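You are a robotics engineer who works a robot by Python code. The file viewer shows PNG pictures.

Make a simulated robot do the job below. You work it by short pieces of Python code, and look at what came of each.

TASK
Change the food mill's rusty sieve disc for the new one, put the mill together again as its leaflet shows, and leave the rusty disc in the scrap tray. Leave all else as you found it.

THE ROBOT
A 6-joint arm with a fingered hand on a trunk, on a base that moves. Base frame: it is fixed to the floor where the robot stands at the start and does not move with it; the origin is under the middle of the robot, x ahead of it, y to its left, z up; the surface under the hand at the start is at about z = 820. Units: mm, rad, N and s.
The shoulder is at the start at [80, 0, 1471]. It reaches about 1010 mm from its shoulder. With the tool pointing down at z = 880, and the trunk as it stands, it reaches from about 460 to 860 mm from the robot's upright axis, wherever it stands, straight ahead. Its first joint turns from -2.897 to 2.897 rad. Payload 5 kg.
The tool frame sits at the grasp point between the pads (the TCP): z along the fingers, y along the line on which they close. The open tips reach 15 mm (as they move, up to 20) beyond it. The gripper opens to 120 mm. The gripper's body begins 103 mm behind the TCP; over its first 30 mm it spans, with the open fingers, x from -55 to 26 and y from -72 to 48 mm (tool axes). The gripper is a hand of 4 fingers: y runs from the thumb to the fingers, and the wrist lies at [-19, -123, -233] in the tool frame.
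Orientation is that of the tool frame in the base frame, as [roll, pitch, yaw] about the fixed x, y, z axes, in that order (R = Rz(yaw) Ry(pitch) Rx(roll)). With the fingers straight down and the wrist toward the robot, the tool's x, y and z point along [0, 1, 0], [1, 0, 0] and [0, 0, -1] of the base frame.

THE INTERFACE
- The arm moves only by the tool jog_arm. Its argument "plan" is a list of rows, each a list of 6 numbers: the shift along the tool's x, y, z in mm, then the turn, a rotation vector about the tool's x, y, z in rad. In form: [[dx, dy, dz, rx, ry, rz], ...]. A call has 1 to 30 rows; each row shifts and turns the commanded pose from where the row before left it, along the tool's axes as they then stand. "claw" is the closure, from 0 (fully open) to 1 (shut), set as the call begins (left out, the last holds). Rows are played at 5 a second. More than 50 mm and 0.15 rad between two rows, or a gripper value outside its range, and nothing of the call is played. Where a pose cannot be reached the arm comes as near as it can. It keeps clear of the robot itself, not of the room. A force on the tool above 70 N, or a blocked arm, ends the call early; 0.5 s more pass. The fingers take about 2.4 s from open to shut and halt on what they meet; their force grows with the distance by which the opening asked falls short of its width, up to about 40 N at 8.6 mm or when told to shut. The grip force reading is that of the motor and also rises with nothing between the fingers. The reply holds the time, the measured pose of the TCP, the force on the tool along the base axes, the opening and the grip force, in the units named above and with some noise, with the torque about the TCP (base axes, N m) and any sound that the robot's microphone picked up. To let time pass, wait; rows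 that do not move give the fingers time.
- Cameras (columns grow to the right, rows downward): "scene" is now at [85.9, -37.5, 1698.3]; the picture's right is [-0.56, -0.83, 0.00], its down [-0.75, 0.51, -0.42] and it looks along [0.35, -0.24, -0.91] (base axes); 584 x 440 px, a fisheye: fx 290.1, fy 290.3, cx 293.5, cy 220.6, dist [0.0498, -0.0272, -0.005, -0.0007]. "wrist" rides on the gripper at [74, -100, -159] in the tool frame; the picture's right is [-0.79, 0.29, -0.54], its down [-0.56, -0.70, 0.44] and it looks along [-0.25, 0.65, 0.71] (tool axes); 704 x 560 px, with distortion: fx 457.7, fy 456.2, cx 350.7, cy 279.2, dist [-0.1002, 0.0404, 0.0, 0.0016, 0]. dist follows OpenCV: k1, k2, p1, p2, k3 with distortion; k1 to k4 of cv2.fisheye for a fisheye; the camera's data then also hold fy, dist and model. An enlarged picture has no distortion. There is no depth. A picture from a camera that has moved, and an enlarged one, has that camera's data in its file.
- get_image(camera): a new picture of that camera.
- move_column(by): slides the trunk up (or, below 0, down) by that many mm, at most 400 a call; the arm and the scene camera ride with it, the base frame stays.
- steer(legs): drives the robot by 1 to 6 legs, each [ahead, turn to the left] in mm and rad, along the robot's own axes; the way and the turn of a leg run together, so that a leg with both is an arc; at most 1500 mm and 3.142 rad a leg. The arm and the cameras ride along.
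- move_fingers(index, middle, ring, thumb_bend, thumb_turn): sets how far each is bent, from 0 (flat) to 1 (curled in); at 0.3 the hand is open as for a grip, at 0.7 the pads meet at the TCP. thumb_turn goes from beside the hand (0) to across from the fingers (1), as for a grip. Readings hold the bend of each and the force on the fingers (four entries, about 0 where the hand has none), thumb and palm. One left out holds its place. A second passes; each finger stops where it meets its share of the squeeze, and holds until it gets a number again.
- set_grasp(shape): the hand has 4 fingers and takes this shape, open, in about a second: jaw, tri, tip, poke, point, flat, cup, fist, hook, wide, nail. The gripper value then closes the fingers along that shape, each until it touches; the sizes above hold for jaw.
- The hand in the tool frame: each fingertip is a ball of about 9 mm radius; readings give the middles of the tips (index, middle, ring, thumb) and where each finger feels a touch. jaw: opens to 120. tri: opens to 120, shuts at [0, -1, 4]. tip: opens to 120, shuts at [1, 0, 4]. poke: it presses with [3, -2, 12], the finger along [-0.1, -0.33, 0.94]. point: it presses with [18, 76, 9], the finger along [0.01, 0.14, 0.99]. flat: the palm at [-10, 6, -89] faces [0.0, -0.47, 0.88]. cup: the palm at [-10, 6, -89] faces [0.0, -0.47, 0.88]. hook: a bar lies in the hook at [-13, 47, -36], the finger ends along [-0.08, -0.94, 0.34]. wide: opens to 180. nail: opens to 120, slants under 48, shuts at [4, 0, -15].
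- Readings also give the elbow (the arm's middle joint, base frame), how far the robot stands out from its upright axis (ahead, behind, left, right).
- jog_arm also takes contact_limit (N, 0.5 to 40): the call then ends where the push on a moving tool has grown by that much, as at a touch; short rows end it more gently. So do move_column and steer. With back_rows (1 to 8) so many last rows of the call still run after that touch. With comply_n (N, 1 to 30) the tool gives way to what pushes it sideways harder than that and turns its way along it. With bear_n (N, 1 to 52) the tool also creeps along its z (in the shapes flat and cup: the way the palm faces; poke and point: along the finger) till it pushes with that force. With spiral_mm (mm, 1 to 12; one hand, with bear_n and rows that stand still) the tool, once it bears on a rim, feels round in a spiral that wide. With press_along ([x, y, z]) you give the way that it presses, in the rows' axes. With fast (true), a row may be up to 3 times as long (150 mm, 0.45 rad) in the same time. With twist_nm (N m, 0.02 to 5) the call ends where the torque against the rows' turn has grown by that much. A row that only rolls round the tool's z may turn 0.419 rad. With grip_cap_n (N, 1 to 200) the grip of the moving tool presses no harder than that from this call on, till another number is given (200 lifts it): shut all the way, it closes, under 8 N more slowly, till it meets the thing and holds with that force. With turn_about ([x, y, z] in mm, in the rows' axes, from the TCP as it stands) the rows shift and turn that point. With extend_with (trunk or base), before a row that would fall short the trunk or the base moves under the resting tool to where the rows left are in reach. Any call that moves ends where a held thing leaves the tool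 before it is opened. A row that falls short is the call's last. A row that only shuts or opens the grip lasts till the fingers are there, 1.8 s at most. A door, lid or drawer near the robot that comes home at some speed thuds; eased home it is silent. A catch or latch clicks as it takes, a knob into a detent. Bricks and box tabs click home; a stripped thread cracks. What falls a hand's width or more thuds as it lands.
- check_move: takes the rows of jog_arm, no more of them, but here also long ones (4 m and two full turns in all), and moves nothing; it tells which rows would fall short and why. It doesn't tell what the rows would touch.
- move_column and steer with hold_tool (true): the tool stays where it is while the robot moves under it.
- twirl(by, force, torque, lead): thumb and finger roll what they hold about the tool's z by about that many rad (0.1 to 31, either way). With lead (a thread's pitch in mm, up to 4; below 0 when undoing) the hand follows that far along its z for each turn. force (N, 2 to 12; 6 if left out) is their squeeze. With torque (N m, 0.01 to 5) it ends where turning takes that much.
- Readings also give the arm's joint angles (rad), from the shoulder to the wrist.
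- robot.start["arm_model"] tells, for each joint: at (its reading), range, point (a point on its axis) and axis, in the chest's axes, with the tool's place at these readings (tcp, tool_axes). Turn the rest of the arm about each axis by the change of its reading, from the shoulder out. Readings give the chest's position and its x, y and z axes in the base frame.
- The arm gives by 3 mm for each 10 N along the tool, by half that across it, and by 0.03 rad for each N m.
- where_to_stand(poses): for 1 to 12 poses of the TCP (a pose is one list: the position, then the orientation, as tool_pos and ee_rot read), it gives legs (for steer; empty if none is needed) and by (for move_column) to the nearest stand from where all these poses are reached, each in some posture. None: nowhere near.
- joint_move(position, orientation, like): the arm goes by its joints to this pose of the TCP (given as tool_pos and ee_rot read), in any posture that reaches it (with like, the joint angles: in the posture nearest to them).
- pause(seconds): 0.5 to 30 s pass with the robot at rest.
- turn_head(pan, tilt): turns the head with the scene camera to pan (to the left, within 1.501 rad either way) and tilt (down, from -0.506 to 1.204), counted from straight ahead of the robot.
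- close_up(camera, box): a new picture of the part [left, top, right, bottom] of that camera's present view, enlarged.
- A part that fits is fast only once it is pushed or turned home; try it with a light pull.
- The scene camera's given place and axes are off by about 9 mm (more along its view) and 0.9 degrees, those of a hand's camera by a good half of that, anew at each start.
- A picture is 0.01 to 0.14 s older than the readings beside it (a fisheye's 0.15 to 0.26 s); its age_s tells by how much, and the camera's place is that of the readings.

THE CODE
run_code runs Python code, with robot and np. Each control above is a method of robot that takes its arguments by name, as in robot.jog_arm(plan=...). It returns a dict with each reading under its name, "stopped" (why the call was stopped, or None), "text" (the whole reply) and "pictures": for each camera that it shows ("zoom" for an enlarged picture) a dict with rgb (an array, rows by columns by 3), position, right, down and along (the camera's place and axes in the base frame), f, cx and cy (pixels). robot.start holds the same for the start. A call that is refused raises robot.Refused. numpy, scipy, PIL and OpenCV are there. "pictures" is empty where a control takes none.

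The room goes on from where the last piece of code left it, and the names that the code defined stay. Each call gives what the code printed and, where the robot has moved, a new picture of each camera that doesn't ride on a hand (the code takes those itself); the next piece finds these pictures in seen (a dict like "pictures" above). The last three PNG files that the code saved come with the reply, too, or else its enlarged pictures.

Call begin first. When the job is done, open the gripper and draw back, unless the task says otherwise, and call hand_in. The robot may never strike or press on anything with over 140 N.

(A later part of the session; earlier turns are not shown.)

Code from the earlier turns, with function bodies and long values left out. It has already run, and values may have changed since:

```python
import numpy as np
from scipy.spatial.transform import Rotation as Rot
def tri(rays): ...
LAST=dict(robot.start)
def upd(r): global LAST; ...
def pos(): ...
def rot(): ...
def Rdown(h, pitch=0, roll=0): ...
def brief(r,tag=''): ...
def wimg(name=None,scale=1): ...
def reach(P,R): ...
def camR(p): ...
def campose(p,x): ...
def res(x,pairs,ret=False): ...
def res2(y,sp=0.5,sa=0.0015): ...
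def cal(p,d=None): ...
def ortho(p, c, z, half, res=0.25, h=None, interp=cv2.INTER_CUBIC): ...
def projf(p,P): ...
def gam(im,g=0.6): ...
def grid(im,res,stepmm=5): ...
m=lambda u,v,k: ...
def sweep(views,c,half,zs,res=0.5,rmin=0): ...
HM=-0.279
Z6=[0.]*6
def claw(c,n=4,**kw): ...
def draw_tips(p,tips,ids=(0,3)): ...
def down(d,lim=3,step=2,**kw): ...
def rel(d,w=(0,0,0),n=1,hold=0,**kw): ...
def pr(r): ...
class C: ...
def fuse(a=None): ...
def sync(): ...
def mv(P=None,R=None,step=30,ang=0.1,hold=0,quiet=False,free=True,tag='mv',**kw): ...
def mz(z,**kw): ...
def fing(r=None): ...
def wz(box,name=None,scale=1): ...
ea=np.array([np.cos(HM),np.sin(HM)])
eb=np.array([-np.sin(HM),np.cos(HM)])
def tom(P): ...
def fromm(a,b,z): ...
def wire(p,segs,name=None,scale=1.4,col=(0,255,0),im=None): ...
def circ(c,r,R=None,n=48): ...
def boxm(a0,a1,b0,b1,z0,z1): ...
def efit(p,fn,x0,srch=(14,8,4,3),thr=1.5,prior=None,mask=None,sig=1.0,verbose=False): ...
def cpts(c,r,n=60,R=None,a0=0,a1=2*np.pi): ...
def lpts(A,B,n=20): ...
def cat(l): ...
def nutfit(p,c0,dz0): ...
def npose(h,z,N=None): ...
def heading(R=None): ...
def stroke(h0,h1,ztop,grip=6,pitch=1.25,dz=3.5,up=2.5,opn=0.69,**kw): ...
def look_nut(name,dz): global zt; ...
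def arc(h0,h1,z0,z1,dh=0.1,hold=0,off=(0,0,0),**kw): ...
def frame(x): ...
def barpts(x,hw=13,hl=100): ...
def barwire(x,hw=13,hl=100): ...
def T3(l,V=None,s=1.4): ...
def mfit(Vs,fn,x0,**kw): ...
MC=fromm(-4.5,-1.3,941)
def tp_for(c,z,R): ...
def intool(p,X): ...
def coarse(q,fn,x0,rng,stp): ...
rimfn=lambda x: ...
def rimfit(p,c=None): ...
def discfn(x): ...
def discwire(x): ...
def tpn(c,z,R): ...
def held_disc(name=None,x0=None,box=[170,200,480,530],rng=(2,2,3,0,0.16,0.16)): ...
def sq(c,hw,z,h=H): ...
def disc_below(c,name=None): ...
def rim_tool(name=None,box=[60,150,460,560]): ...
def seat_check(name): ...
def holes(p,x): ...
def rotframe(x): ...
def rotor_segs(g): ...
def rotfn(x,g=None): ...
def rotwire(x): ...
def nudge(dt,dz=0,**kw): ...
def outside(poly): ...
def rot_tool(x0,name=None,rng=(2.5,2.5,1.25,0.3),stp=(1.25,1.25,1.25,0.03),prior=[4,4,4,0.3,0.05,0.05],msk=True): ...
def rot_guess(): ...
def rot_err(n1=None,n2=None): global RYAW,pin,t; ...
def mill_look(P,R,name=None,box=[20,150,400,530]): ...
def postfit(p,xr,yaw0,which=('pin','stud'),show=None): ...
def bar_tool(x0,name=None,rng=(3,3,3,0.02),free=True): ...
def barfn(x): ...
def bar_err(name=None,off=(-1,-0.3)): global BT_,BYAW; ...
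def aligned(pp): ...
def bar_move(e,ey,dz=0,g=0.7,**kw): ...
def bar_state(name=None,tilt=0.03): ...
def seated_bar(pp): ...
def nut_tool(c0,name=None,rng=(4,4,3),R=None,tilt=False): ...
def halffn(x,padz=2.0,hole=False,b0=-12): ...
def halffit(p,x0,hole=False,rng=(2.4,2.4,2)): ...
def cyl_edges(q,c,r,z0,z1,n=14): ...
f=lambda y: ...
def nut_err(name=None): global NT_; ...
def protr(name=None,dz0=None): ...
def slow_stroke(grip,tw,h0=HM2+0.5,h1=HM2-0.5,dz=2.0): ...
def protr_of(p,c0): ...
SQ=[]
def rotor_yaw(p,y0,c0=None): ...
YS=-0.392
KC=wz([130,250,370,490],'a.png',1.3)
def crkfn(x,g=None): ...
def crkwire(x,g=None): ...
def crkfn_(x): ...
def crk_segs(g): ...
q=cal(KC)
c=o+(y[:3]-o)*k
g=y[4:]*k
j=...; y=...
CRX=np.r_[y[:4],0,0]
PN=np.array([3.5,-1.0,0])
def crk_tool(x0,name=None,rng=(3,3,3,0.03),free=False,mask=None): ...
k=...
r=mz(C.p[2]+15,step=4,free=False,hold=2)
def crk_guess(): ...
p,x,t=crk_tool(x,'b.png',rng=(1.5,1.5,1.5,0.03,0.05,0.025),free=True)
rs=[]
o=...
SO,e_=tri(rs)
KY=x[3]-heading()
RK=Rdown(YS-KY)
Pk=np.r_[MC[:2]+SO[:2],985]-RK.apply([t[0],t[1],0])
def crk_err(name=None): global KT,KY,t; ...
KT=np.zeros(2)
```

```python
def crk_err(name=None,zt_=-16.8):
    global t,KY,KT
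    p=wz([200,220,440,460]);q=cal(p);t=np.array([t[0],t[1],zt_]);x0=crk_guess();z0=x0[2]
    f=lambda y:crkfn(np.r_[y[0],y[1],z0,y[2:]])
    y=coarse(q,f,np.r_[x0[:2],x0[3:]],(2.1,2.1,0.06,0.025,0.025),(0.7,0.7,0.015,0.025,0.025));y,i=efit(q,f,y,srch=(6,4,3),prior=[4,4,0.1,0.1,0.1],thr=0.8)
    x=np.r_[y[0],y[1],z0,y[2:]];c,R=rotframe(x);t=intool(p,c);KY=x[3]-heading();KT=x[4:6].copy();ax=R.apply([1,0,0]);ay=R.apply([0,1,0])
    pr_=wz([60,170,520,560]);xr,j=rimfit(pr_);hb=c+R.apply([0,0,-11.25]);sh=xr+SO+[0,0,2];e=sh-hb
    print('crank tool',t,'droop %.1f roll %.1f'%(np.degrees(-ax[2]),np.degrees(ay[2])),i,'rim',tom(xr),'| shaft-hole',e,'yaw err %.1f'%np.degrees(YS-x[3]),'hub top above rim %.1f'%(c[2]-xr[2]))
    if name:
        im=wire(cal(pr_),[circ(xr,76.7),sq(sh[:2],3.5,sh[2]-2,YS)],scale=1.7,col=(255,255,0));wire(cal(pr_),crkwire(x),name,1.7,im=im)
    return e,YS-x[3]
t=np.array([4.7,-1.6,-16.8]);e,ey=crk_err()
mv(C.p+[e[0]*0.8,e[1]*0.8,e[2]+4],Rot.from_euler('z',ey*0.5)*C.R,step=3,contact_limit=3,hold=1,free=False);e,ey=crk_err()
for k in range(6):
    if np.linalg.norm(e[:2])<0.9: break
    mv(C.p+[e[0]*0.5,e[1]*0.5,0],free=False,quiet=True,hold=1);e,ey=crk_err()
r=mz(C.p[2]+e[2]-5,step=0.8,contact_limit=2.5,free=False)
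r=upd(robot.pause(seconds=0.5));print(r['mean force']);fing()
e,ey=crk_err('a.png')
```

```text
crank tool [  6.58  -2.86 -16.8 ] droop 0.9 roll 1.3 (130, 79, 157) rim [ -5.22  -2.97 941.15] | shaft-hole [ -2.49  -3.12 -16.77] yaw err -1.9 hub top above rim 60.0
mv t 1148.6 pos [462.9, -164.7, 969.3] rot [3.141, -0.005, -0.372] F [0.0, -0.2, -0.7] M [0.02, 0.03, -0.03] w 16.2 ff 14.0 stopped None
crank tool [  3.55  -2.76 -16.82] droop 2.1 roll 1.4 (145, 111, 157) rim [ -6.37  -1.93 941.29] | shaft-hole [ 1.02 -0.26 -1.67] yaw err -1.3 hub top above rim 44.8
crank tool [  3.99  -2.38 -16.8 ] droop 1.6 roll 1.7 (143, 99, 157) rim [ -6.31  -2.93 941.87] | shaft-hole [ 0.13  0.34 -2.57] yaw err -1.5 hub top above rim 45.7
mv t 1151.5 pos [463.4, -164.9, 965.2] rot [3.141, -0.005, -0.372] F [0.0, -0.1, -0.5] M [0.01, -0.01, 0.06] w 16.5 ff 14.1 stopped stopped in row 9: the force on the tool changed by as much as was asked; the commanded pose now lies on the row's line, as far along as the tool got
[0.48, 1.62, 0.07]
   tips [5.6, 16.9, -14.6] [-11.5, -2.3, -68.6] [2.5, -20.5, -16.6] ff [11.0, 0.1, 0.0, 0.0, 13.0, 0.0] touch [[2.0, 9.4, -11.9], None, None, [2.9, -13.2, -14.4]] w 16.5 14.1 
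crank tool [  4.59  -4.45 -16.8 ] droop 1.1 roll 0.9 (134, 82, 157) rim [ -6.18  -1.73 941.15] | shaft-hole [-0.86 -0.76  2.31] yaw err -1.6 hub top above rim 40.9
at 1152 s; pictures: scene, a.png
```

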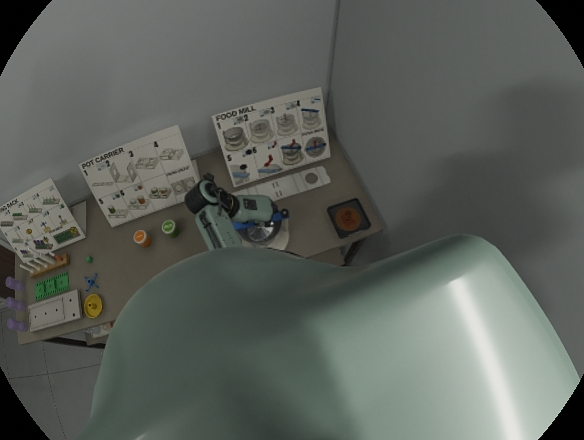

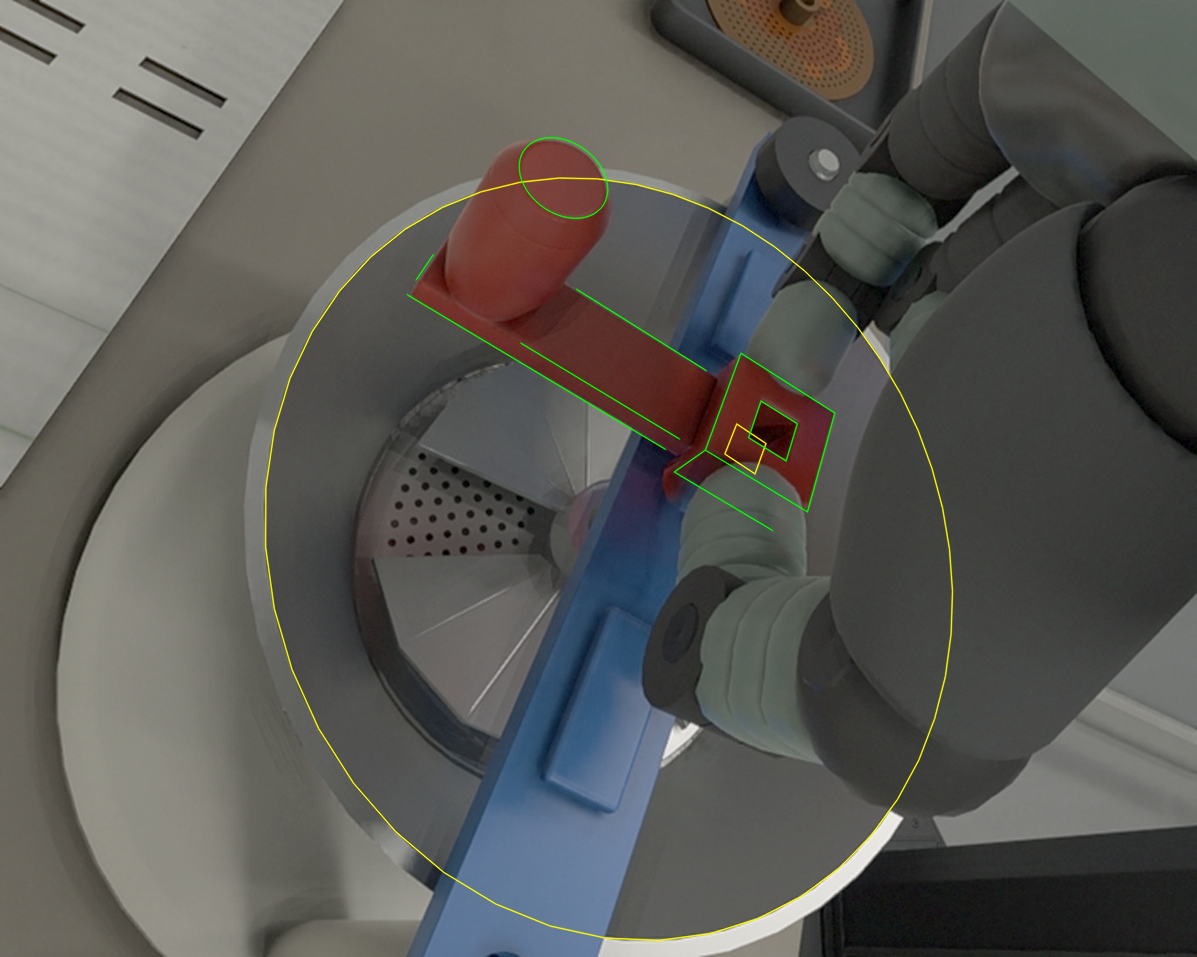

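```python
r=upd(robot.pause(seconds=1.0)); brief(r)
print(crk_err('a.png'))
```

```text
 t 1153.0 pos [463.2, -165.1, 965.2] rot [3.141, -0.005, -0.372] F [0.7, 2.9, 0.3] M [-0.05, 0.03, -0.01] w 16.5 ff 13.1 stopped None
crank tool [  4.64  -4.46 -16.8 ] droop 1.1 roll 0.9 (143, 87, 157) rim [ -6.17  -1.73 941.14] | shaft-hole [-0.79 -0.76  2.3 ] yaw err -1.7 hub top above rim 40.9
(array([-0.79, -0.76,  2.3 ]), np.float64(-0.029503534564600753))
at 1153 s; pictures: scene, a.png
```

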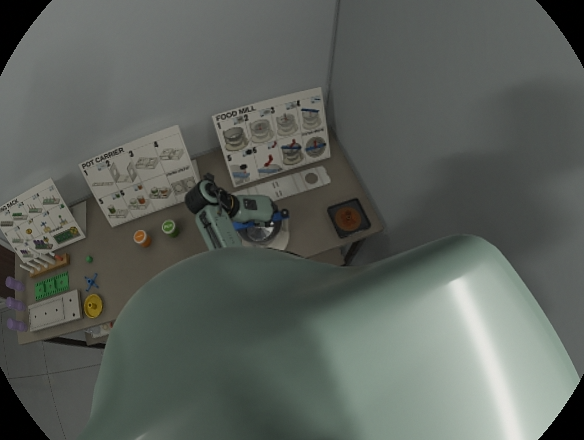

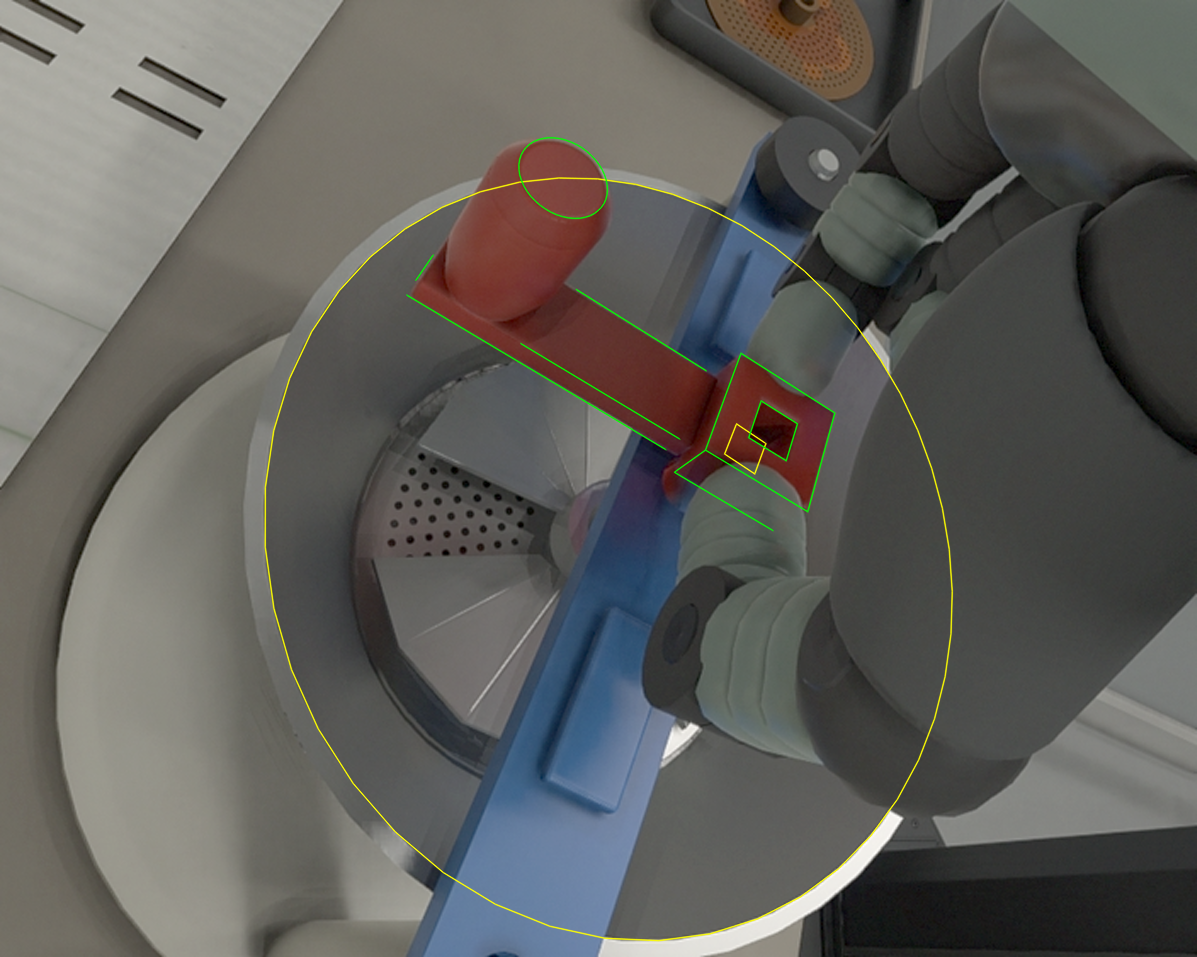

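```python
print(LAST['text'])
print(C.p, pos())
wz([280,260,440,420],'b.png',1.5)
```

```text
clock: 1153.0
tool_pos: [463.2, -165.1, 965.2]
ee_rot: [3.141, -0.005, -0.372]
force: [0.7, 2.9, 0.3]
mean force: [1.02, 2.13, 0.2]
moment: [-0.05, 0.03, -0.01]
width: 16.5
finger_force: 13.1
shape: nail
bend: [0.73, 1.0, 1.0, 0.48, 1.0]
finger forces: [10.8, 0.0, 0.0, 0.0, 13.2, 0.1]
fingertips: [[5.6, 16.9, -14.6], [-11.5, -2.3, -68.6], [-33.3, -5.3, -77.3], [2.5, -20.5, -16.6]]
touch: [[1.4, 9.0, -11.7], -, -, [2.7, -13.6, -15.5]]
joint angles: [0.103, 0.084, 0.0, 1.747, -0.674, -1.934, 1.627]
elbow: [149.9, -8.2, 1149.1]
trunk travel left (down, up): [-830.0, 10.0]
robot x, y, heading: [3.0, -1.0, 0.001]
stands out: [594.0, 296.0, 338.0, 338.0]
chest position: [-0.2, 0.9, 1550.3]
chest axes: [[1.0, 0.0, -0.0002], [0.0, 1.0, -0.0003], [0.0002, 0.0003, 1.0]]
head pan, tilt: [-0.593, 1.136]
[ 463.25 -165.46  965.2 ] [ 463.2 -165.1  965.2]
at 1153 s; pictures: b.png
```

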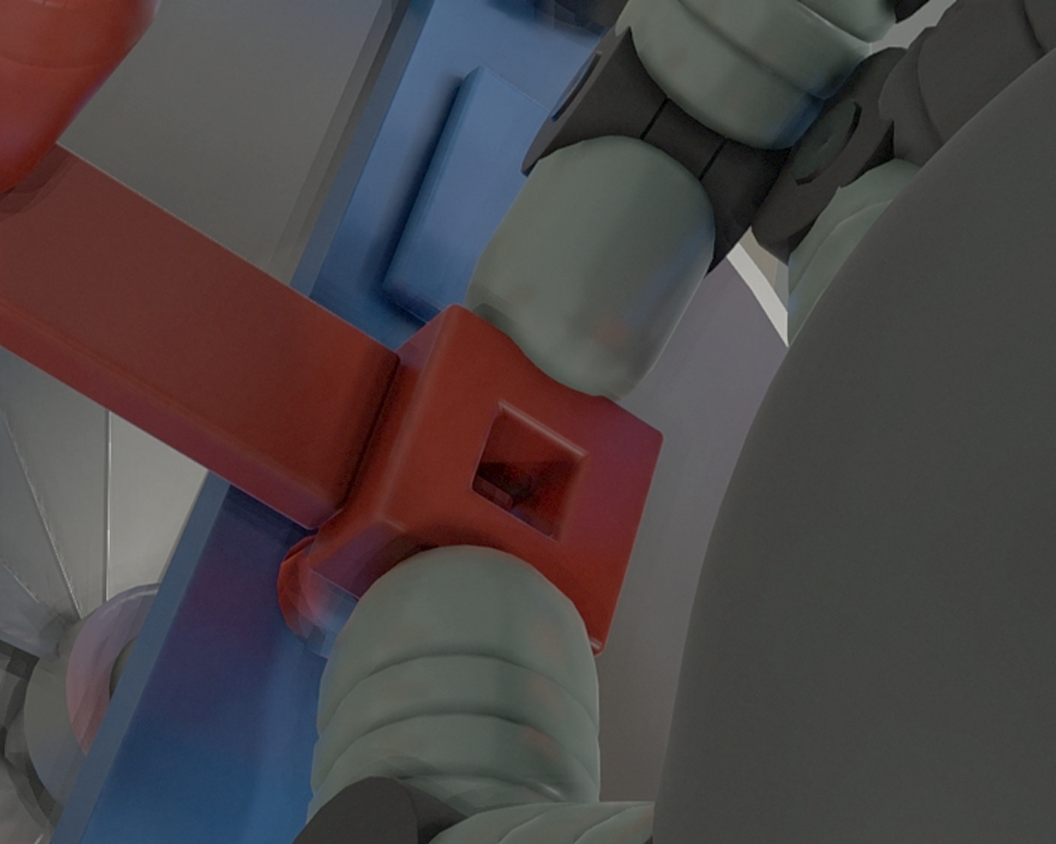

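```python
r=mv(C.p+[0.3,0.8,0],free=False,hold=4)
print(r['mean_force'] if 'mean_force' in r else r.keys())
r=mz(C.p[2]-4,step=0.8,contact_limit=3,free=False,hold=3)
print(r['text'][:500])
print(crk_err('a.png'))
```

```text
mv t 1154.1 pos [463.3, -165.0, 965.1] rot [3.141, -0.005, -0.372] F [1.2, 0.3, -0.1] M [-0.02, 0.01, 0.01] w 16.5 ff 14.3 stopped None
dict_keys(['stopped', 'text', 'clock', 'tool_pos', 'ee_rot', 'force', 'mean force', 'moment', 'width', 'finger_force', 'shape', 'bend', 'finger forces', 'fingertips', 'touch', 'joint angles', 'elbow', "joints allow a turn about the tool's z of", 'trunk travel left (down, up)', 'robot x, y, heading', 'stands out', 'chest position', 'chest axes', 'head pan, tilt', 'pictures'])
mv t 1155.9 pos [464.9, -164.2, 963.0] rot [3.141, -0.005, -0.372] F [0.3, -0.3, -0.5] M [-0.01, -0.01, 0.0] w 16.5 ff 13.5 stopped None
clock: 1155.9
tool_pos: [464.9, -164.2, 963.0]
ee_rot: [3.141, -0.005, -0.372]
force: [0.3, -0.3, -0.5]
mean force: [-0.01, -0.09, -0.14]
moment: [-0.01, -0.01, 0.0]
width: 16.5
finger_force: 13.5
shape: nail
bend: [0.73, 1.0, 1.0, 0.48, 1.0]
finger forces: [12.0, 0.0, 0.1, 0.0, 12.0, 0.0]
fingertips: [[5.6, 16.9, -14.6], [-11.5, -2.3, -68.6], [-33.3, -5.3, -77.3], [2.5, -20.5, -16.6]]
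touch: [[1.9, 9.1, -11.1], -, -, [2.2, -13.6, -16.4]]
joint angles: [0.099, 0.084, 0.0, 1.735, -0.67, -1.927, 1
crank tool [  4.76  -5.35 -16.8 ] droop 0.0 roll 0.2 (126, 76, 157) rim [ -5.74  -1.51 941.34] | shaft-hole [-2.62 -2.15  4.7 ] yaw err -2.1 hub top above rim 38.5
(array([-2.62, -2.15,  4.7 ]), np.float64(-0.036449524521989074))
at 1156 s; pictures: scene, a.png
```

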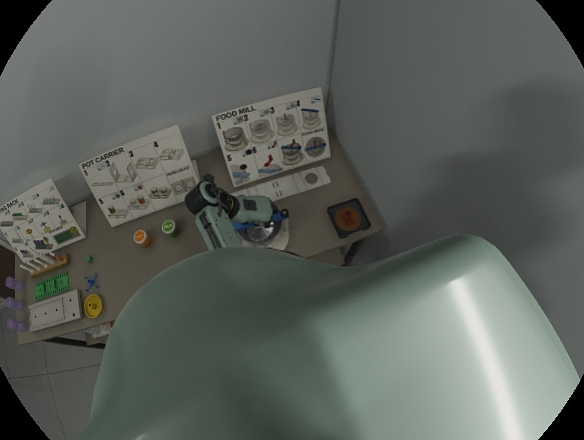

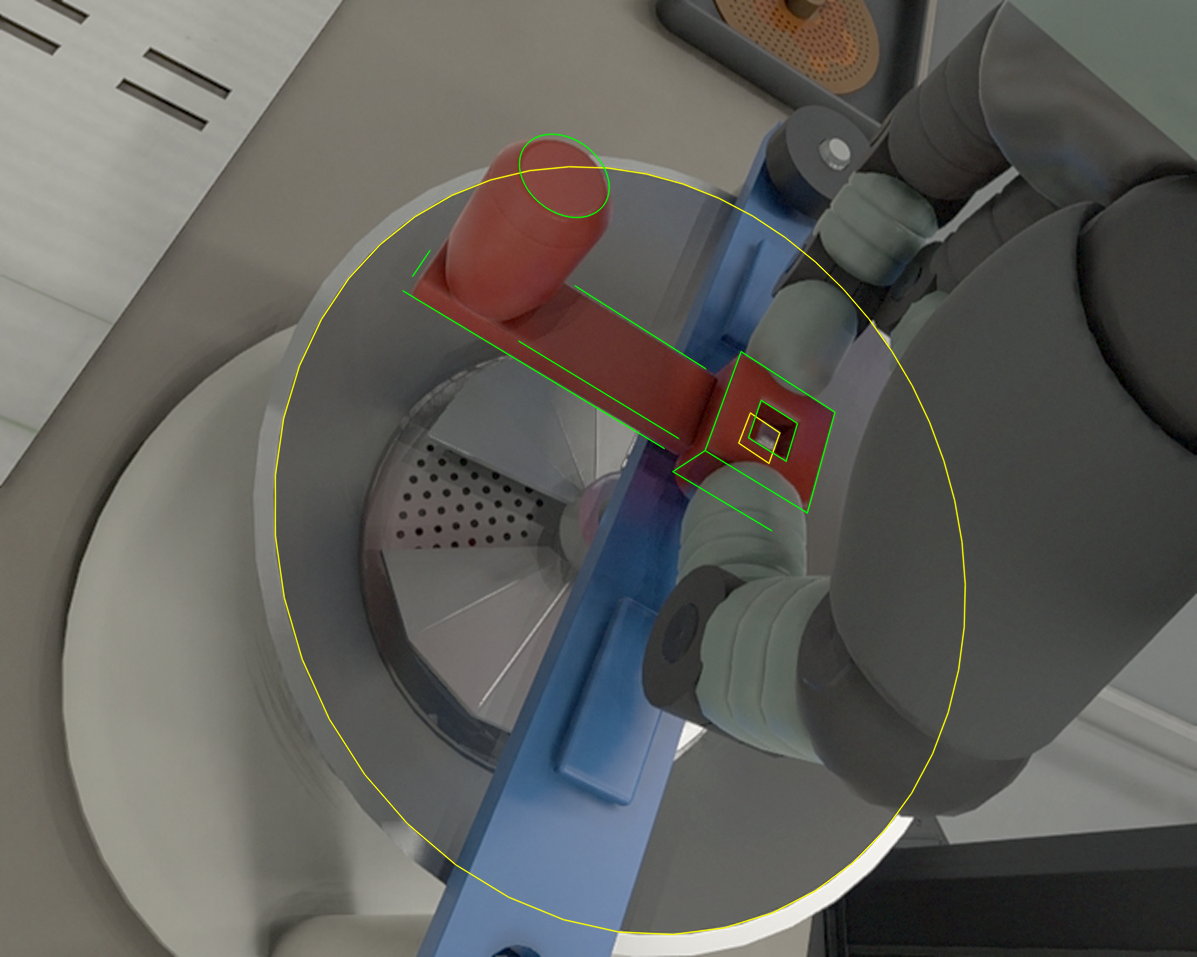

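```python
r=mz(952,step=0.8,contact_limit=3,free=False,hold=3)
r=upd(robot.pause(seconds=1.0));print(r['mean force'],r['finger forces'],pos())
print(crk_err('a.png'))
wz([280,260,440,420],'b.png',1.5)
```

```text
mv t 1158.6 pos [464.3, -163.3, 953.8] rot [3.141, -0.005, -0.372] F [0.8, -0.5, 0.9] M [0.0, 0.0, -0.02] w 17.5 ff 14.1 stopped stopped in row 11: the force on the tool changed by as much as was asked; the commanded pose now lies on the row's line, as far along as the tool got
[-0.15, 0.09, 1.18] [12.0, 0.0, 0.0, 0.1, 12.2, 0.1] [ 464.3 -163.3  953.8]
crank tool [  4.6   -1.83 -16.8 ] droop 1.4 roll 1.4 (135, 93, 157) rim [ -6.2   -2.11 941.17] | shaft-hole [-1.05 -0.59 13.72] yaw err 0.7 hub top above rim 29.5
(array([-1.05, -0.59, 13.72]), np.float64(0.011799914013510882))
at 1160 s; pictures: scene, a.png, b.png
```

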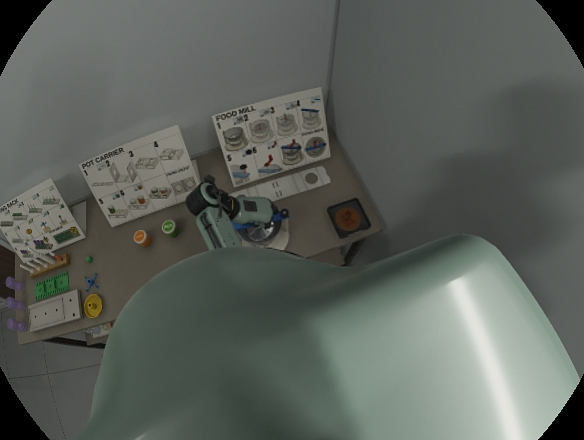

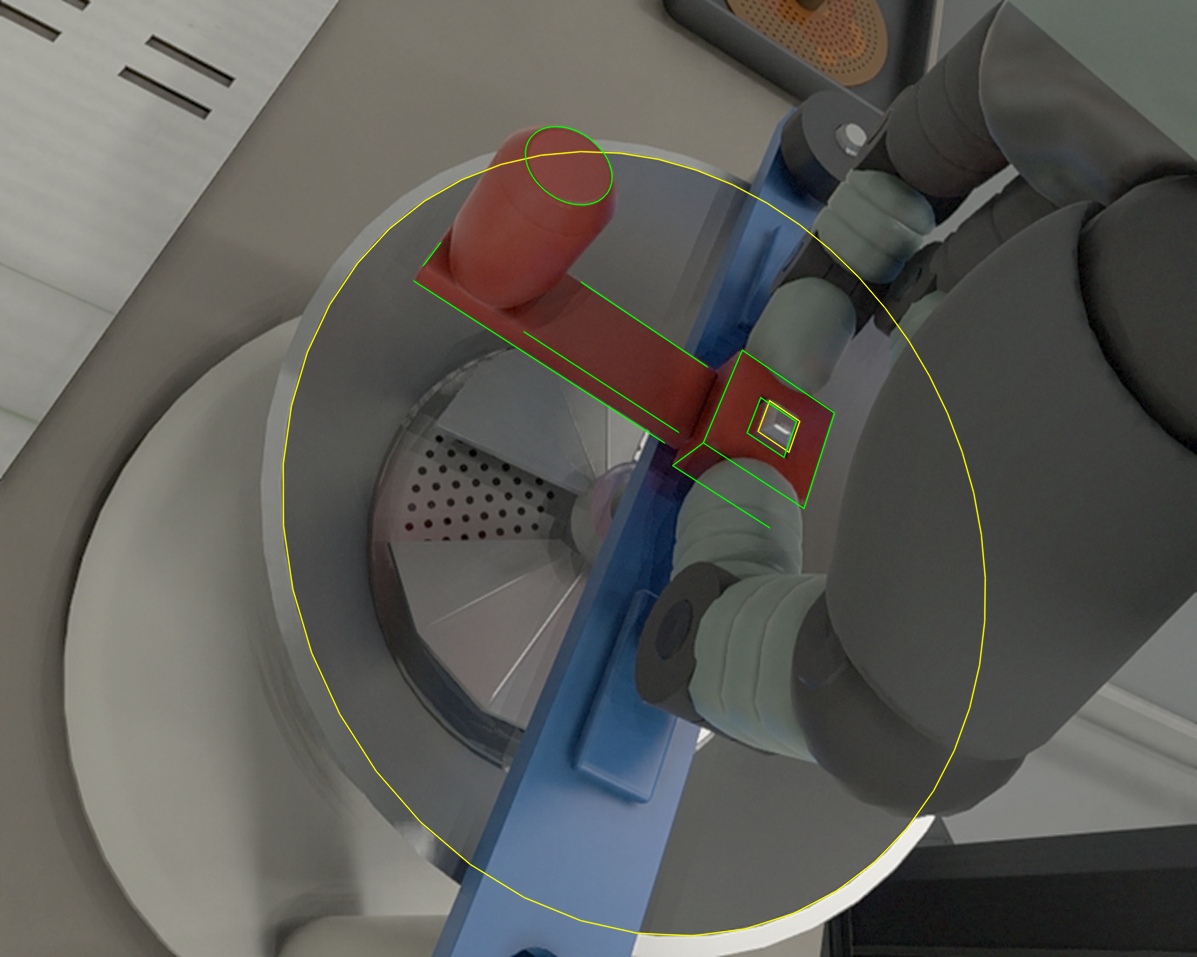

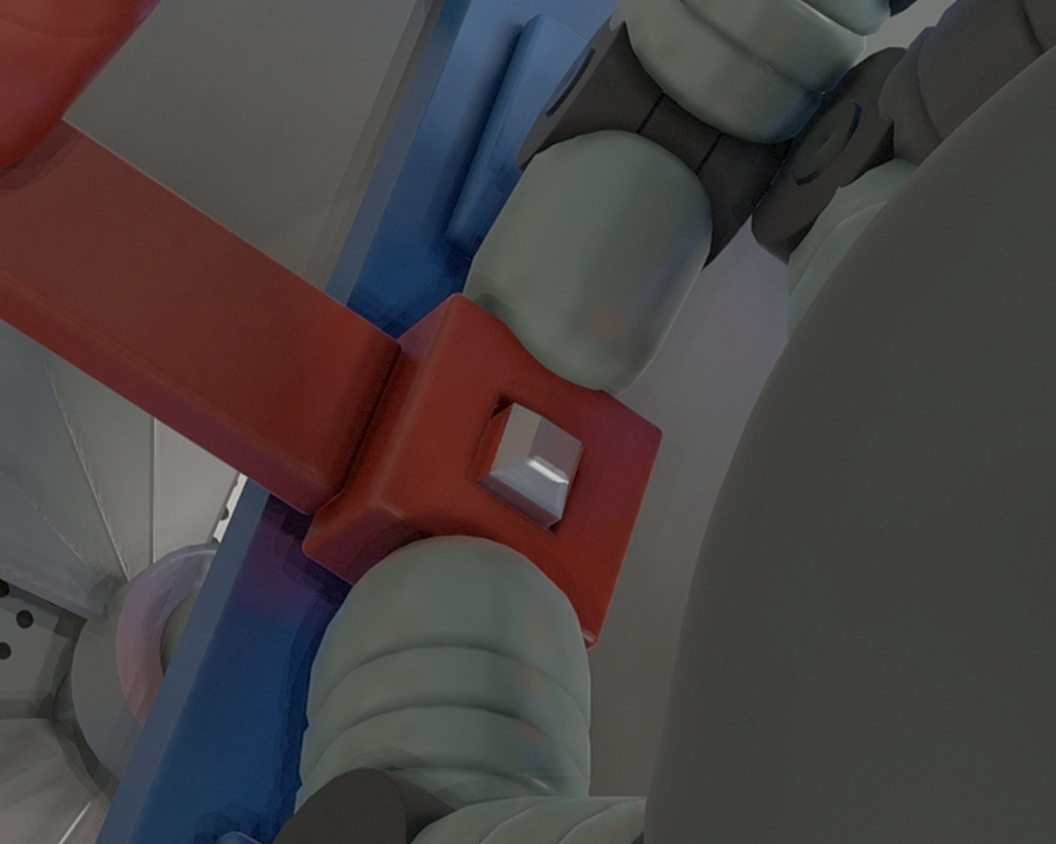

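```python
r=mz(C.p[2]-1.5,step=0.5,free=False,hold=4);print(r['mean force'])
wz([280,260,440,420],'b.png',1.2)
r=mz(C.p[2]+1.5,step=0.5,free=False,hold=3);print(r['mean force'])
r=claw(0.70,6);brief(r);print(r['fingertips'],r['finger forces'])
wz([200,220,440,460],'c.png',1.2)
```

```text
mv t 1161.1 pos [464.4, -163.3, 953.4] rot [3.139, -0.006, -0.371] F [-0.4, 0.9, 4.4] M [0.03, -0.04, 0.03] w 17.5 ff 14.3 stopped None
[-0.34, 0.78, 4.9]
mv t 1162.4 pos [464.2, -163.6, 953.9] rot [3.14, -0.006, -0.372] F [1.4, 2.0, 1.7] M [-0.01, 0.0, 0.01] w 17.0 ff 13.8 stopped None
[0.69, 1.9, 1.25]
 t 1164.6 pos [463.8, -165.6, 953.7] rot [3.14, -0.006, -0.372] F [0.8, 0.1, 0.0] M [0.0, 0.02, 0.03] w 36.2 ff 0.1 stopped None
[[3.5, 27.1, -15.1], [-11.3, -4.5, -56.2], [-32.9, -8.0, -66.0], [3.0, -28.6, -17.0]] [0.1, 0.0, 0.0, 0.1, 0.1, 0.0]
at 1165 s; pictures: scene, b.png, c.png
```

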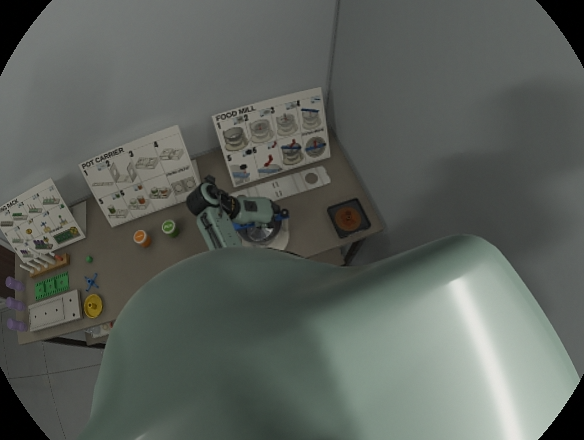

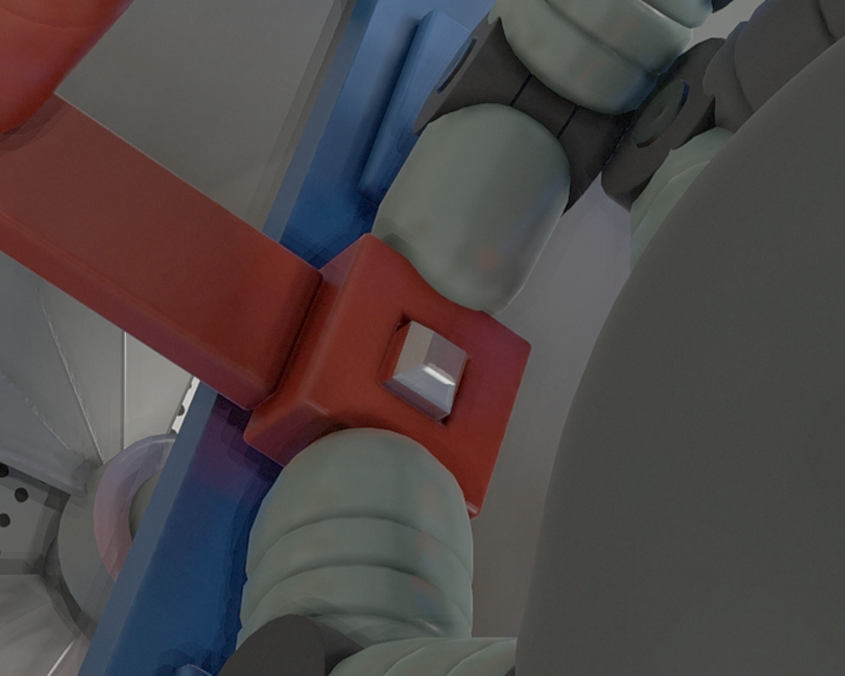

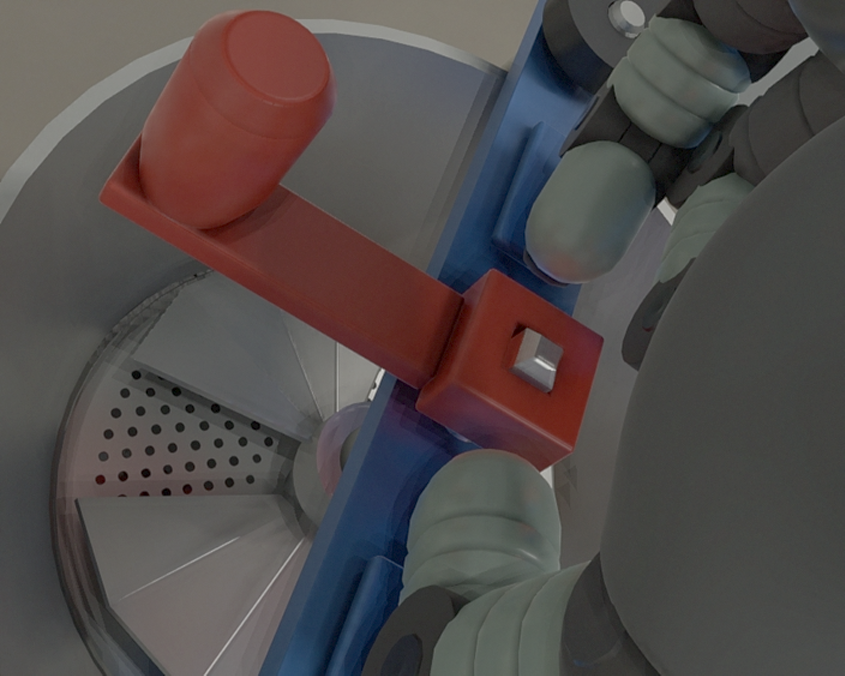

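```python
r=mz(985,step=6,contact_limit=5)
for z in (990,1000,1010,1020):
    print(z,reach([C.p[0],C.p[1],z],C.R))
for h in (-1.7,-1.5,-1.3,-1.0):
    print(h,reach([C.p[0],C.p[1],1005],Rdown(h)))
print(r['trunk travel left (down, up)'])
wimg('a.png',1.3)
```

```text
mv t 1166.4 pos [463.4, -164.0, 986.2] rot [3.14, -0.006, -0.372] F [-0.4, 0.2, -0.3] M [-0.01, -0.01, 0.01] w 36.2 ff 0.0 stopped None
[ 463.51 -164.49  990.  ] err 0.0 [ 0.11  0.1   0.    1.8  -0.69 -1.99  1.58] elbow [ 157.56   -7.7  1149.01]
990 True
[ 463.51 -164.49 1000.  ] err 1.3 [ 0.11  0.1   0.    1.83 -0.7  -2.01  1.56] elbow [ 158.41   -7.81 1149.18]
1000 False
[ 463.51 -164.49 1010.  ] err 5.7 [ 0.11  0.1   0.    1.86 -0.71 -2.01  1.54] elbow [ 156.24   -7.63 1148.75]
1010 False
[ 463.51 -164.49 1020.  ] err 10.0 [ 0.11  0.09  0.    1.89 -0.71 -2.01  1.52] elbow [ 154.28   -7.46 1148.38]
1020 False
[ 463.51 -164.49 1005.  ] err 0.0 [ 0.11  0.04  0.    1.92 -0.69 -1.89  1.35] elbow [ 132.68   -5.14 1144.91]
-1.7 True
[ 463.51 -164.49 1005.  ] err 0.0 [ 0.12 -0.02  0.    1.99 -0.65 -1.77  1.18] elbow [ 109.34   -3.13 1142.5 ]
-1.5 True
[ 463.51 -164.49 1005.  ] err 0.0 [ 0.16 -0.07  0.    2.04 -0.58 -1.65  1.  ] elbow [  87.58   -0.72 1141.47]
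-1.3 True
[ 463.51 -164.49 1005.  ] err 0.0 [ 0.24 -0.14  0.    2.11 -0.43 -1.48  0.7 ] elbow [  61.44    4.87 1141.81]
-1.0 True
[-830.0, 10.0]
at 1166 s; pictures: scene, a.png
```

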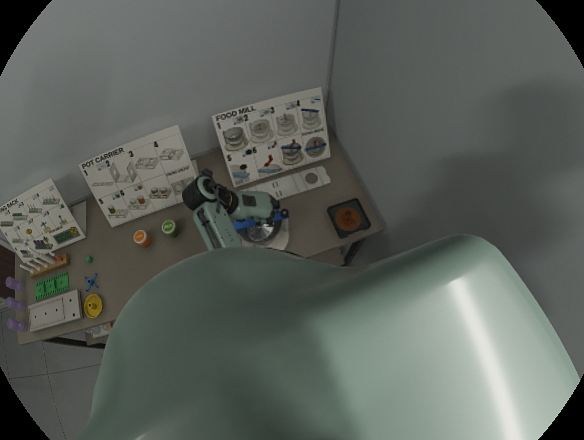

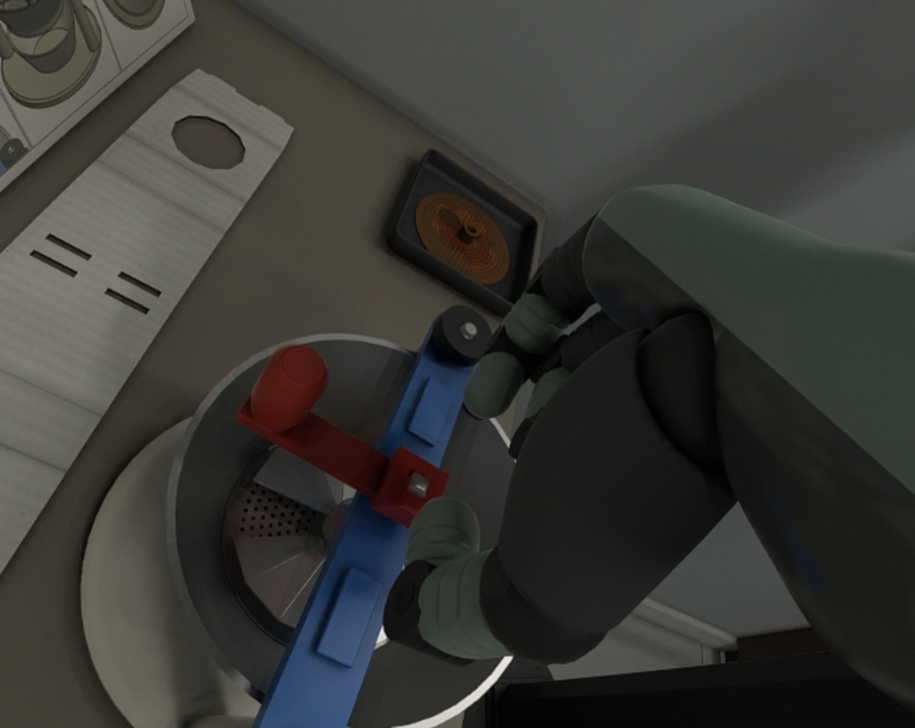

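```python
x,y=C.p[:2]
print(reach([x,y,1000],Rdown(-1.75)),reach([x,y,1020],Rdown(-1.5)),reach([x,y,1025],Rdown(-1.0)))
r=mv([x,y,1000],Rdown(-1.75),step=8,ang=0.06)
r=mv([x,y,1020],Rdown(-1.5),step=8,ang=0.06)
print(reach(fromm(-35,-85,1025),Rdown(HM)))
r=mv([x,y,1025],Rdown(-1.0),step=8,ang=0.08)
wimg('a.png',1.3)
```

```text
[ 463.51 -164.49 1000.  ] err 0.0 [ 0.11  0.05  0.    1.89 -0.69 -1.91  1.4 ] elbow [ 137.31   -5.53 1145.55]
[ 463.51 -164.49 1020.  ] err 0.0 [ 0.12 -0.01  0.    2.02 -0.65 -1.81  1.15] elbow [ 113.92   -3.7  1142.87]
[ 463.51 -164.49 1025.  ] err 0.0 [ 0.24 -0.12  0.    2.15 -0.43 -1.54  0.67] elbow [  67.88    3.32 1141.56]
True True True
mv t 1167.6 pos [464.1, -163.9, 1003.0] rot [-3.142, 0.001, -0.184] F [0.5, -0.3, -0.5] M [-0.02, 0.03, -0.04] w 36.2 ff 0.1 stopped None
mv t 1169.0 pos [464.4, -163.3, 1019.5] rot [3.138, 0.001, 0.072] F [-0.1, 0.1, 0.9] M [0.0, 0.02, -0.01] w 36.2 ff 0.0 stopped None
[ 417.94 -234.27 1025.  ] err 0.0 [ 0.8  -0.13  0.    2.16  0.3  -1.46 -0.46] elbow [  69.3    10.72 1141.65]
True
mv t 1170.9 pos [466.1, -164.1, 1026.1] rot [3.14, 0.0, 0.573] F [-0.7, 0.5, -0.1] M [0.01, -0.03, -0.01] w 36.3 ff 0.1 stopped None
at 1171 s; pictures: scene, a.png
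```

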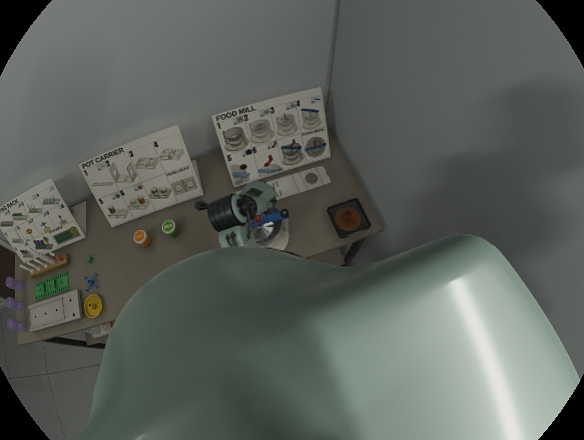

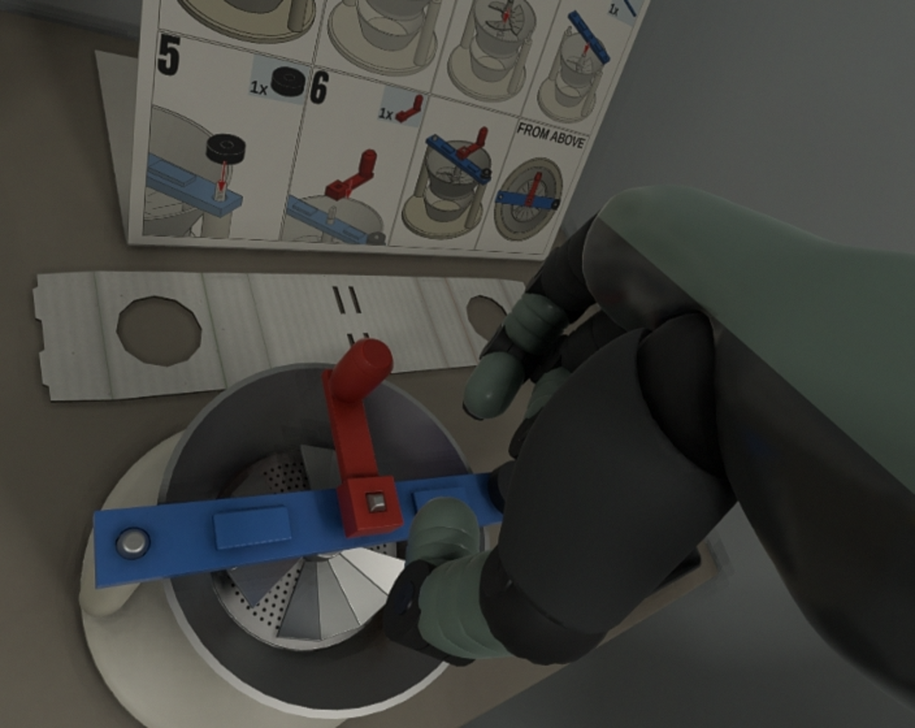

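```python
wz([90,0,520,220],'c.png',1.6)
r=mv(fromm(-35,-85,1022),Rdown(HM),step=12,ang=0.08,hold=2)
p=wz([0,130,380,500],'a.png',1.4)
print(seated_bar(p))
wimg('b.png',1.3)
```

```text
mv t 1173.5 pos [417.8, -232.6, 1023.5] rot [3.138, 0.001, 1.286] F [-0.2, -0.3, -0.5] M [-0.05, -0.02, 0.01] w 36.3 ff 0.1 stopped None
rim [ -4.93  -1.95 940.21] bar-rim [-0.2   0.96  9.72] [-20.84  -0.59  -1.07] (183, 171, 200) (177, 160, 222)
(array([ 469.52, -161.76,  949.93,   -0.36,   -0.01,   -0.02]), array([ 469.72, -162.72,  940.21]))
at 1173 s; pictures: scene, c.png, a.png, b.png
```

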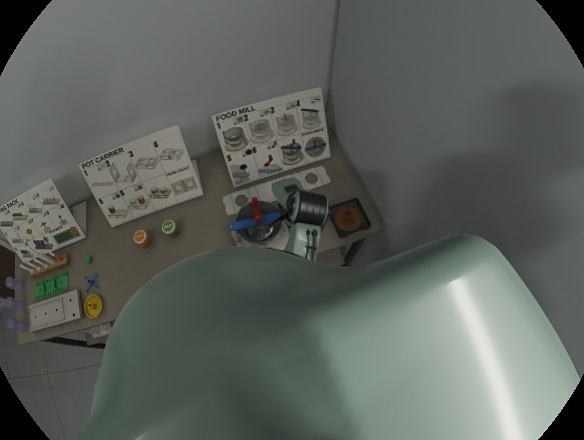

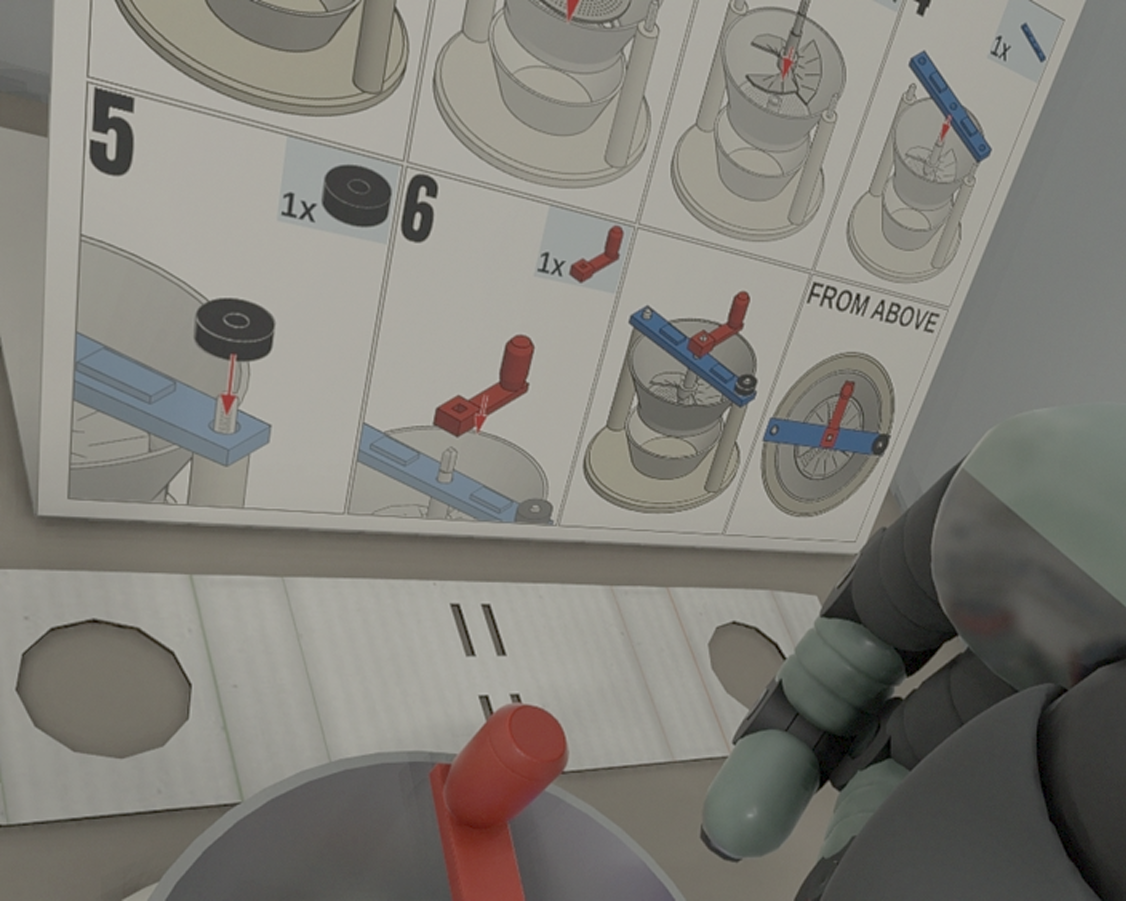

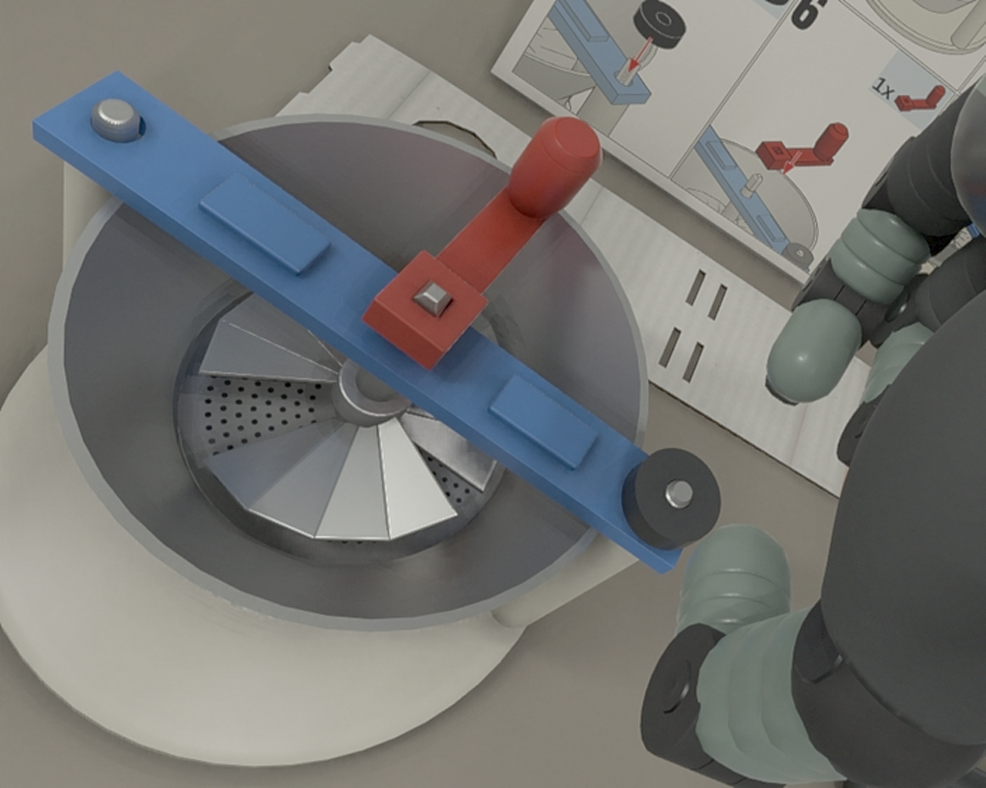

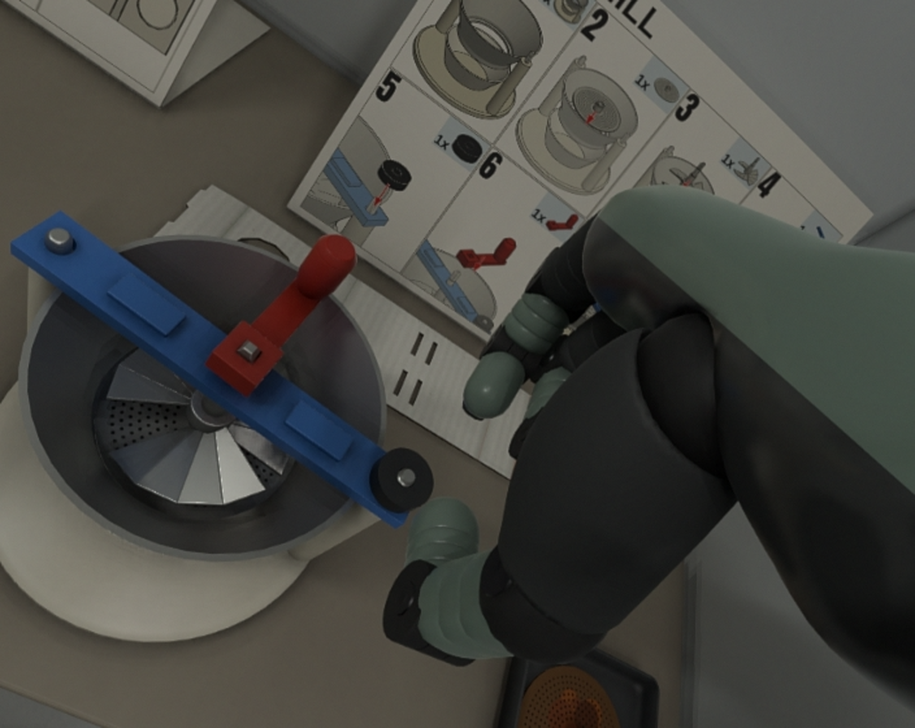

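```python
p=wz([100,150,320,330],'a.png',1.4);q=cal(p)
pr_=wz([0,130,380,500]);xr,_=rimfit(pr_)
x0=np.r_[xr[0],xr[1],xr[2]+30.5,YS,0,0]
y=coarse(q,crkfn,x0,(2.1,2.1,2,0.09,0.025,0.025),(0.7,0.7,1,0.03,0.025,0.025));y,i=efit(q,crkfn,y,srch=(6,4,3),prior=[4,4,4,0.1,0.1,0.1],thr=0.8)
print('crank-rim',y[:3]-xr,np.degrees(y[3:]),i)
wire(q,crkwire(y),'b.png',1.4)
wz([250,310,370,430],'c.png',1.2)
import os;print(sorted(os.listdir('.')))
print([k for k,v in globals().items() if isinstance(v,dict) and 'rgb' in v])
```

```text
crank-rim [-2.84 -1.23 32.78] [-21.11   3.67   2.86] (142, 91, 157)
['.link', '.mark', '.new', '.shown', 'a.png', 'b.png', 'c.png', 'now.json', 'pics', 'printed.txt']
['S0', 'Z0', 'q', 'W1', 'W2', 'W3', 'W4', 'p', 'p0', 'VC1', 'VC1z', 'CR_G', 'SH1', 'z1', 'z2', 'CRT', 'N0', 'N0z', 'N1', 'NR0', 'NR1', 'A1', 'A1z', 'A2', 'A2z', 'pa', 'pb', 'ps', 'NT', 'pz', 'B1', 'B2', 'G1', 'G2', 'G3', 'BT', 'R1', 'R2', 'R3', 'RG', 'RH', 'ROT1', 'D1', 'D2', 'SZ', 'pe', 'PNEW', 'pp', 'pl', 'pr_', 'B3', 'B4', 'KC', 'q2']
at 1173 s; pictures: a.png, b.png, c.png
```

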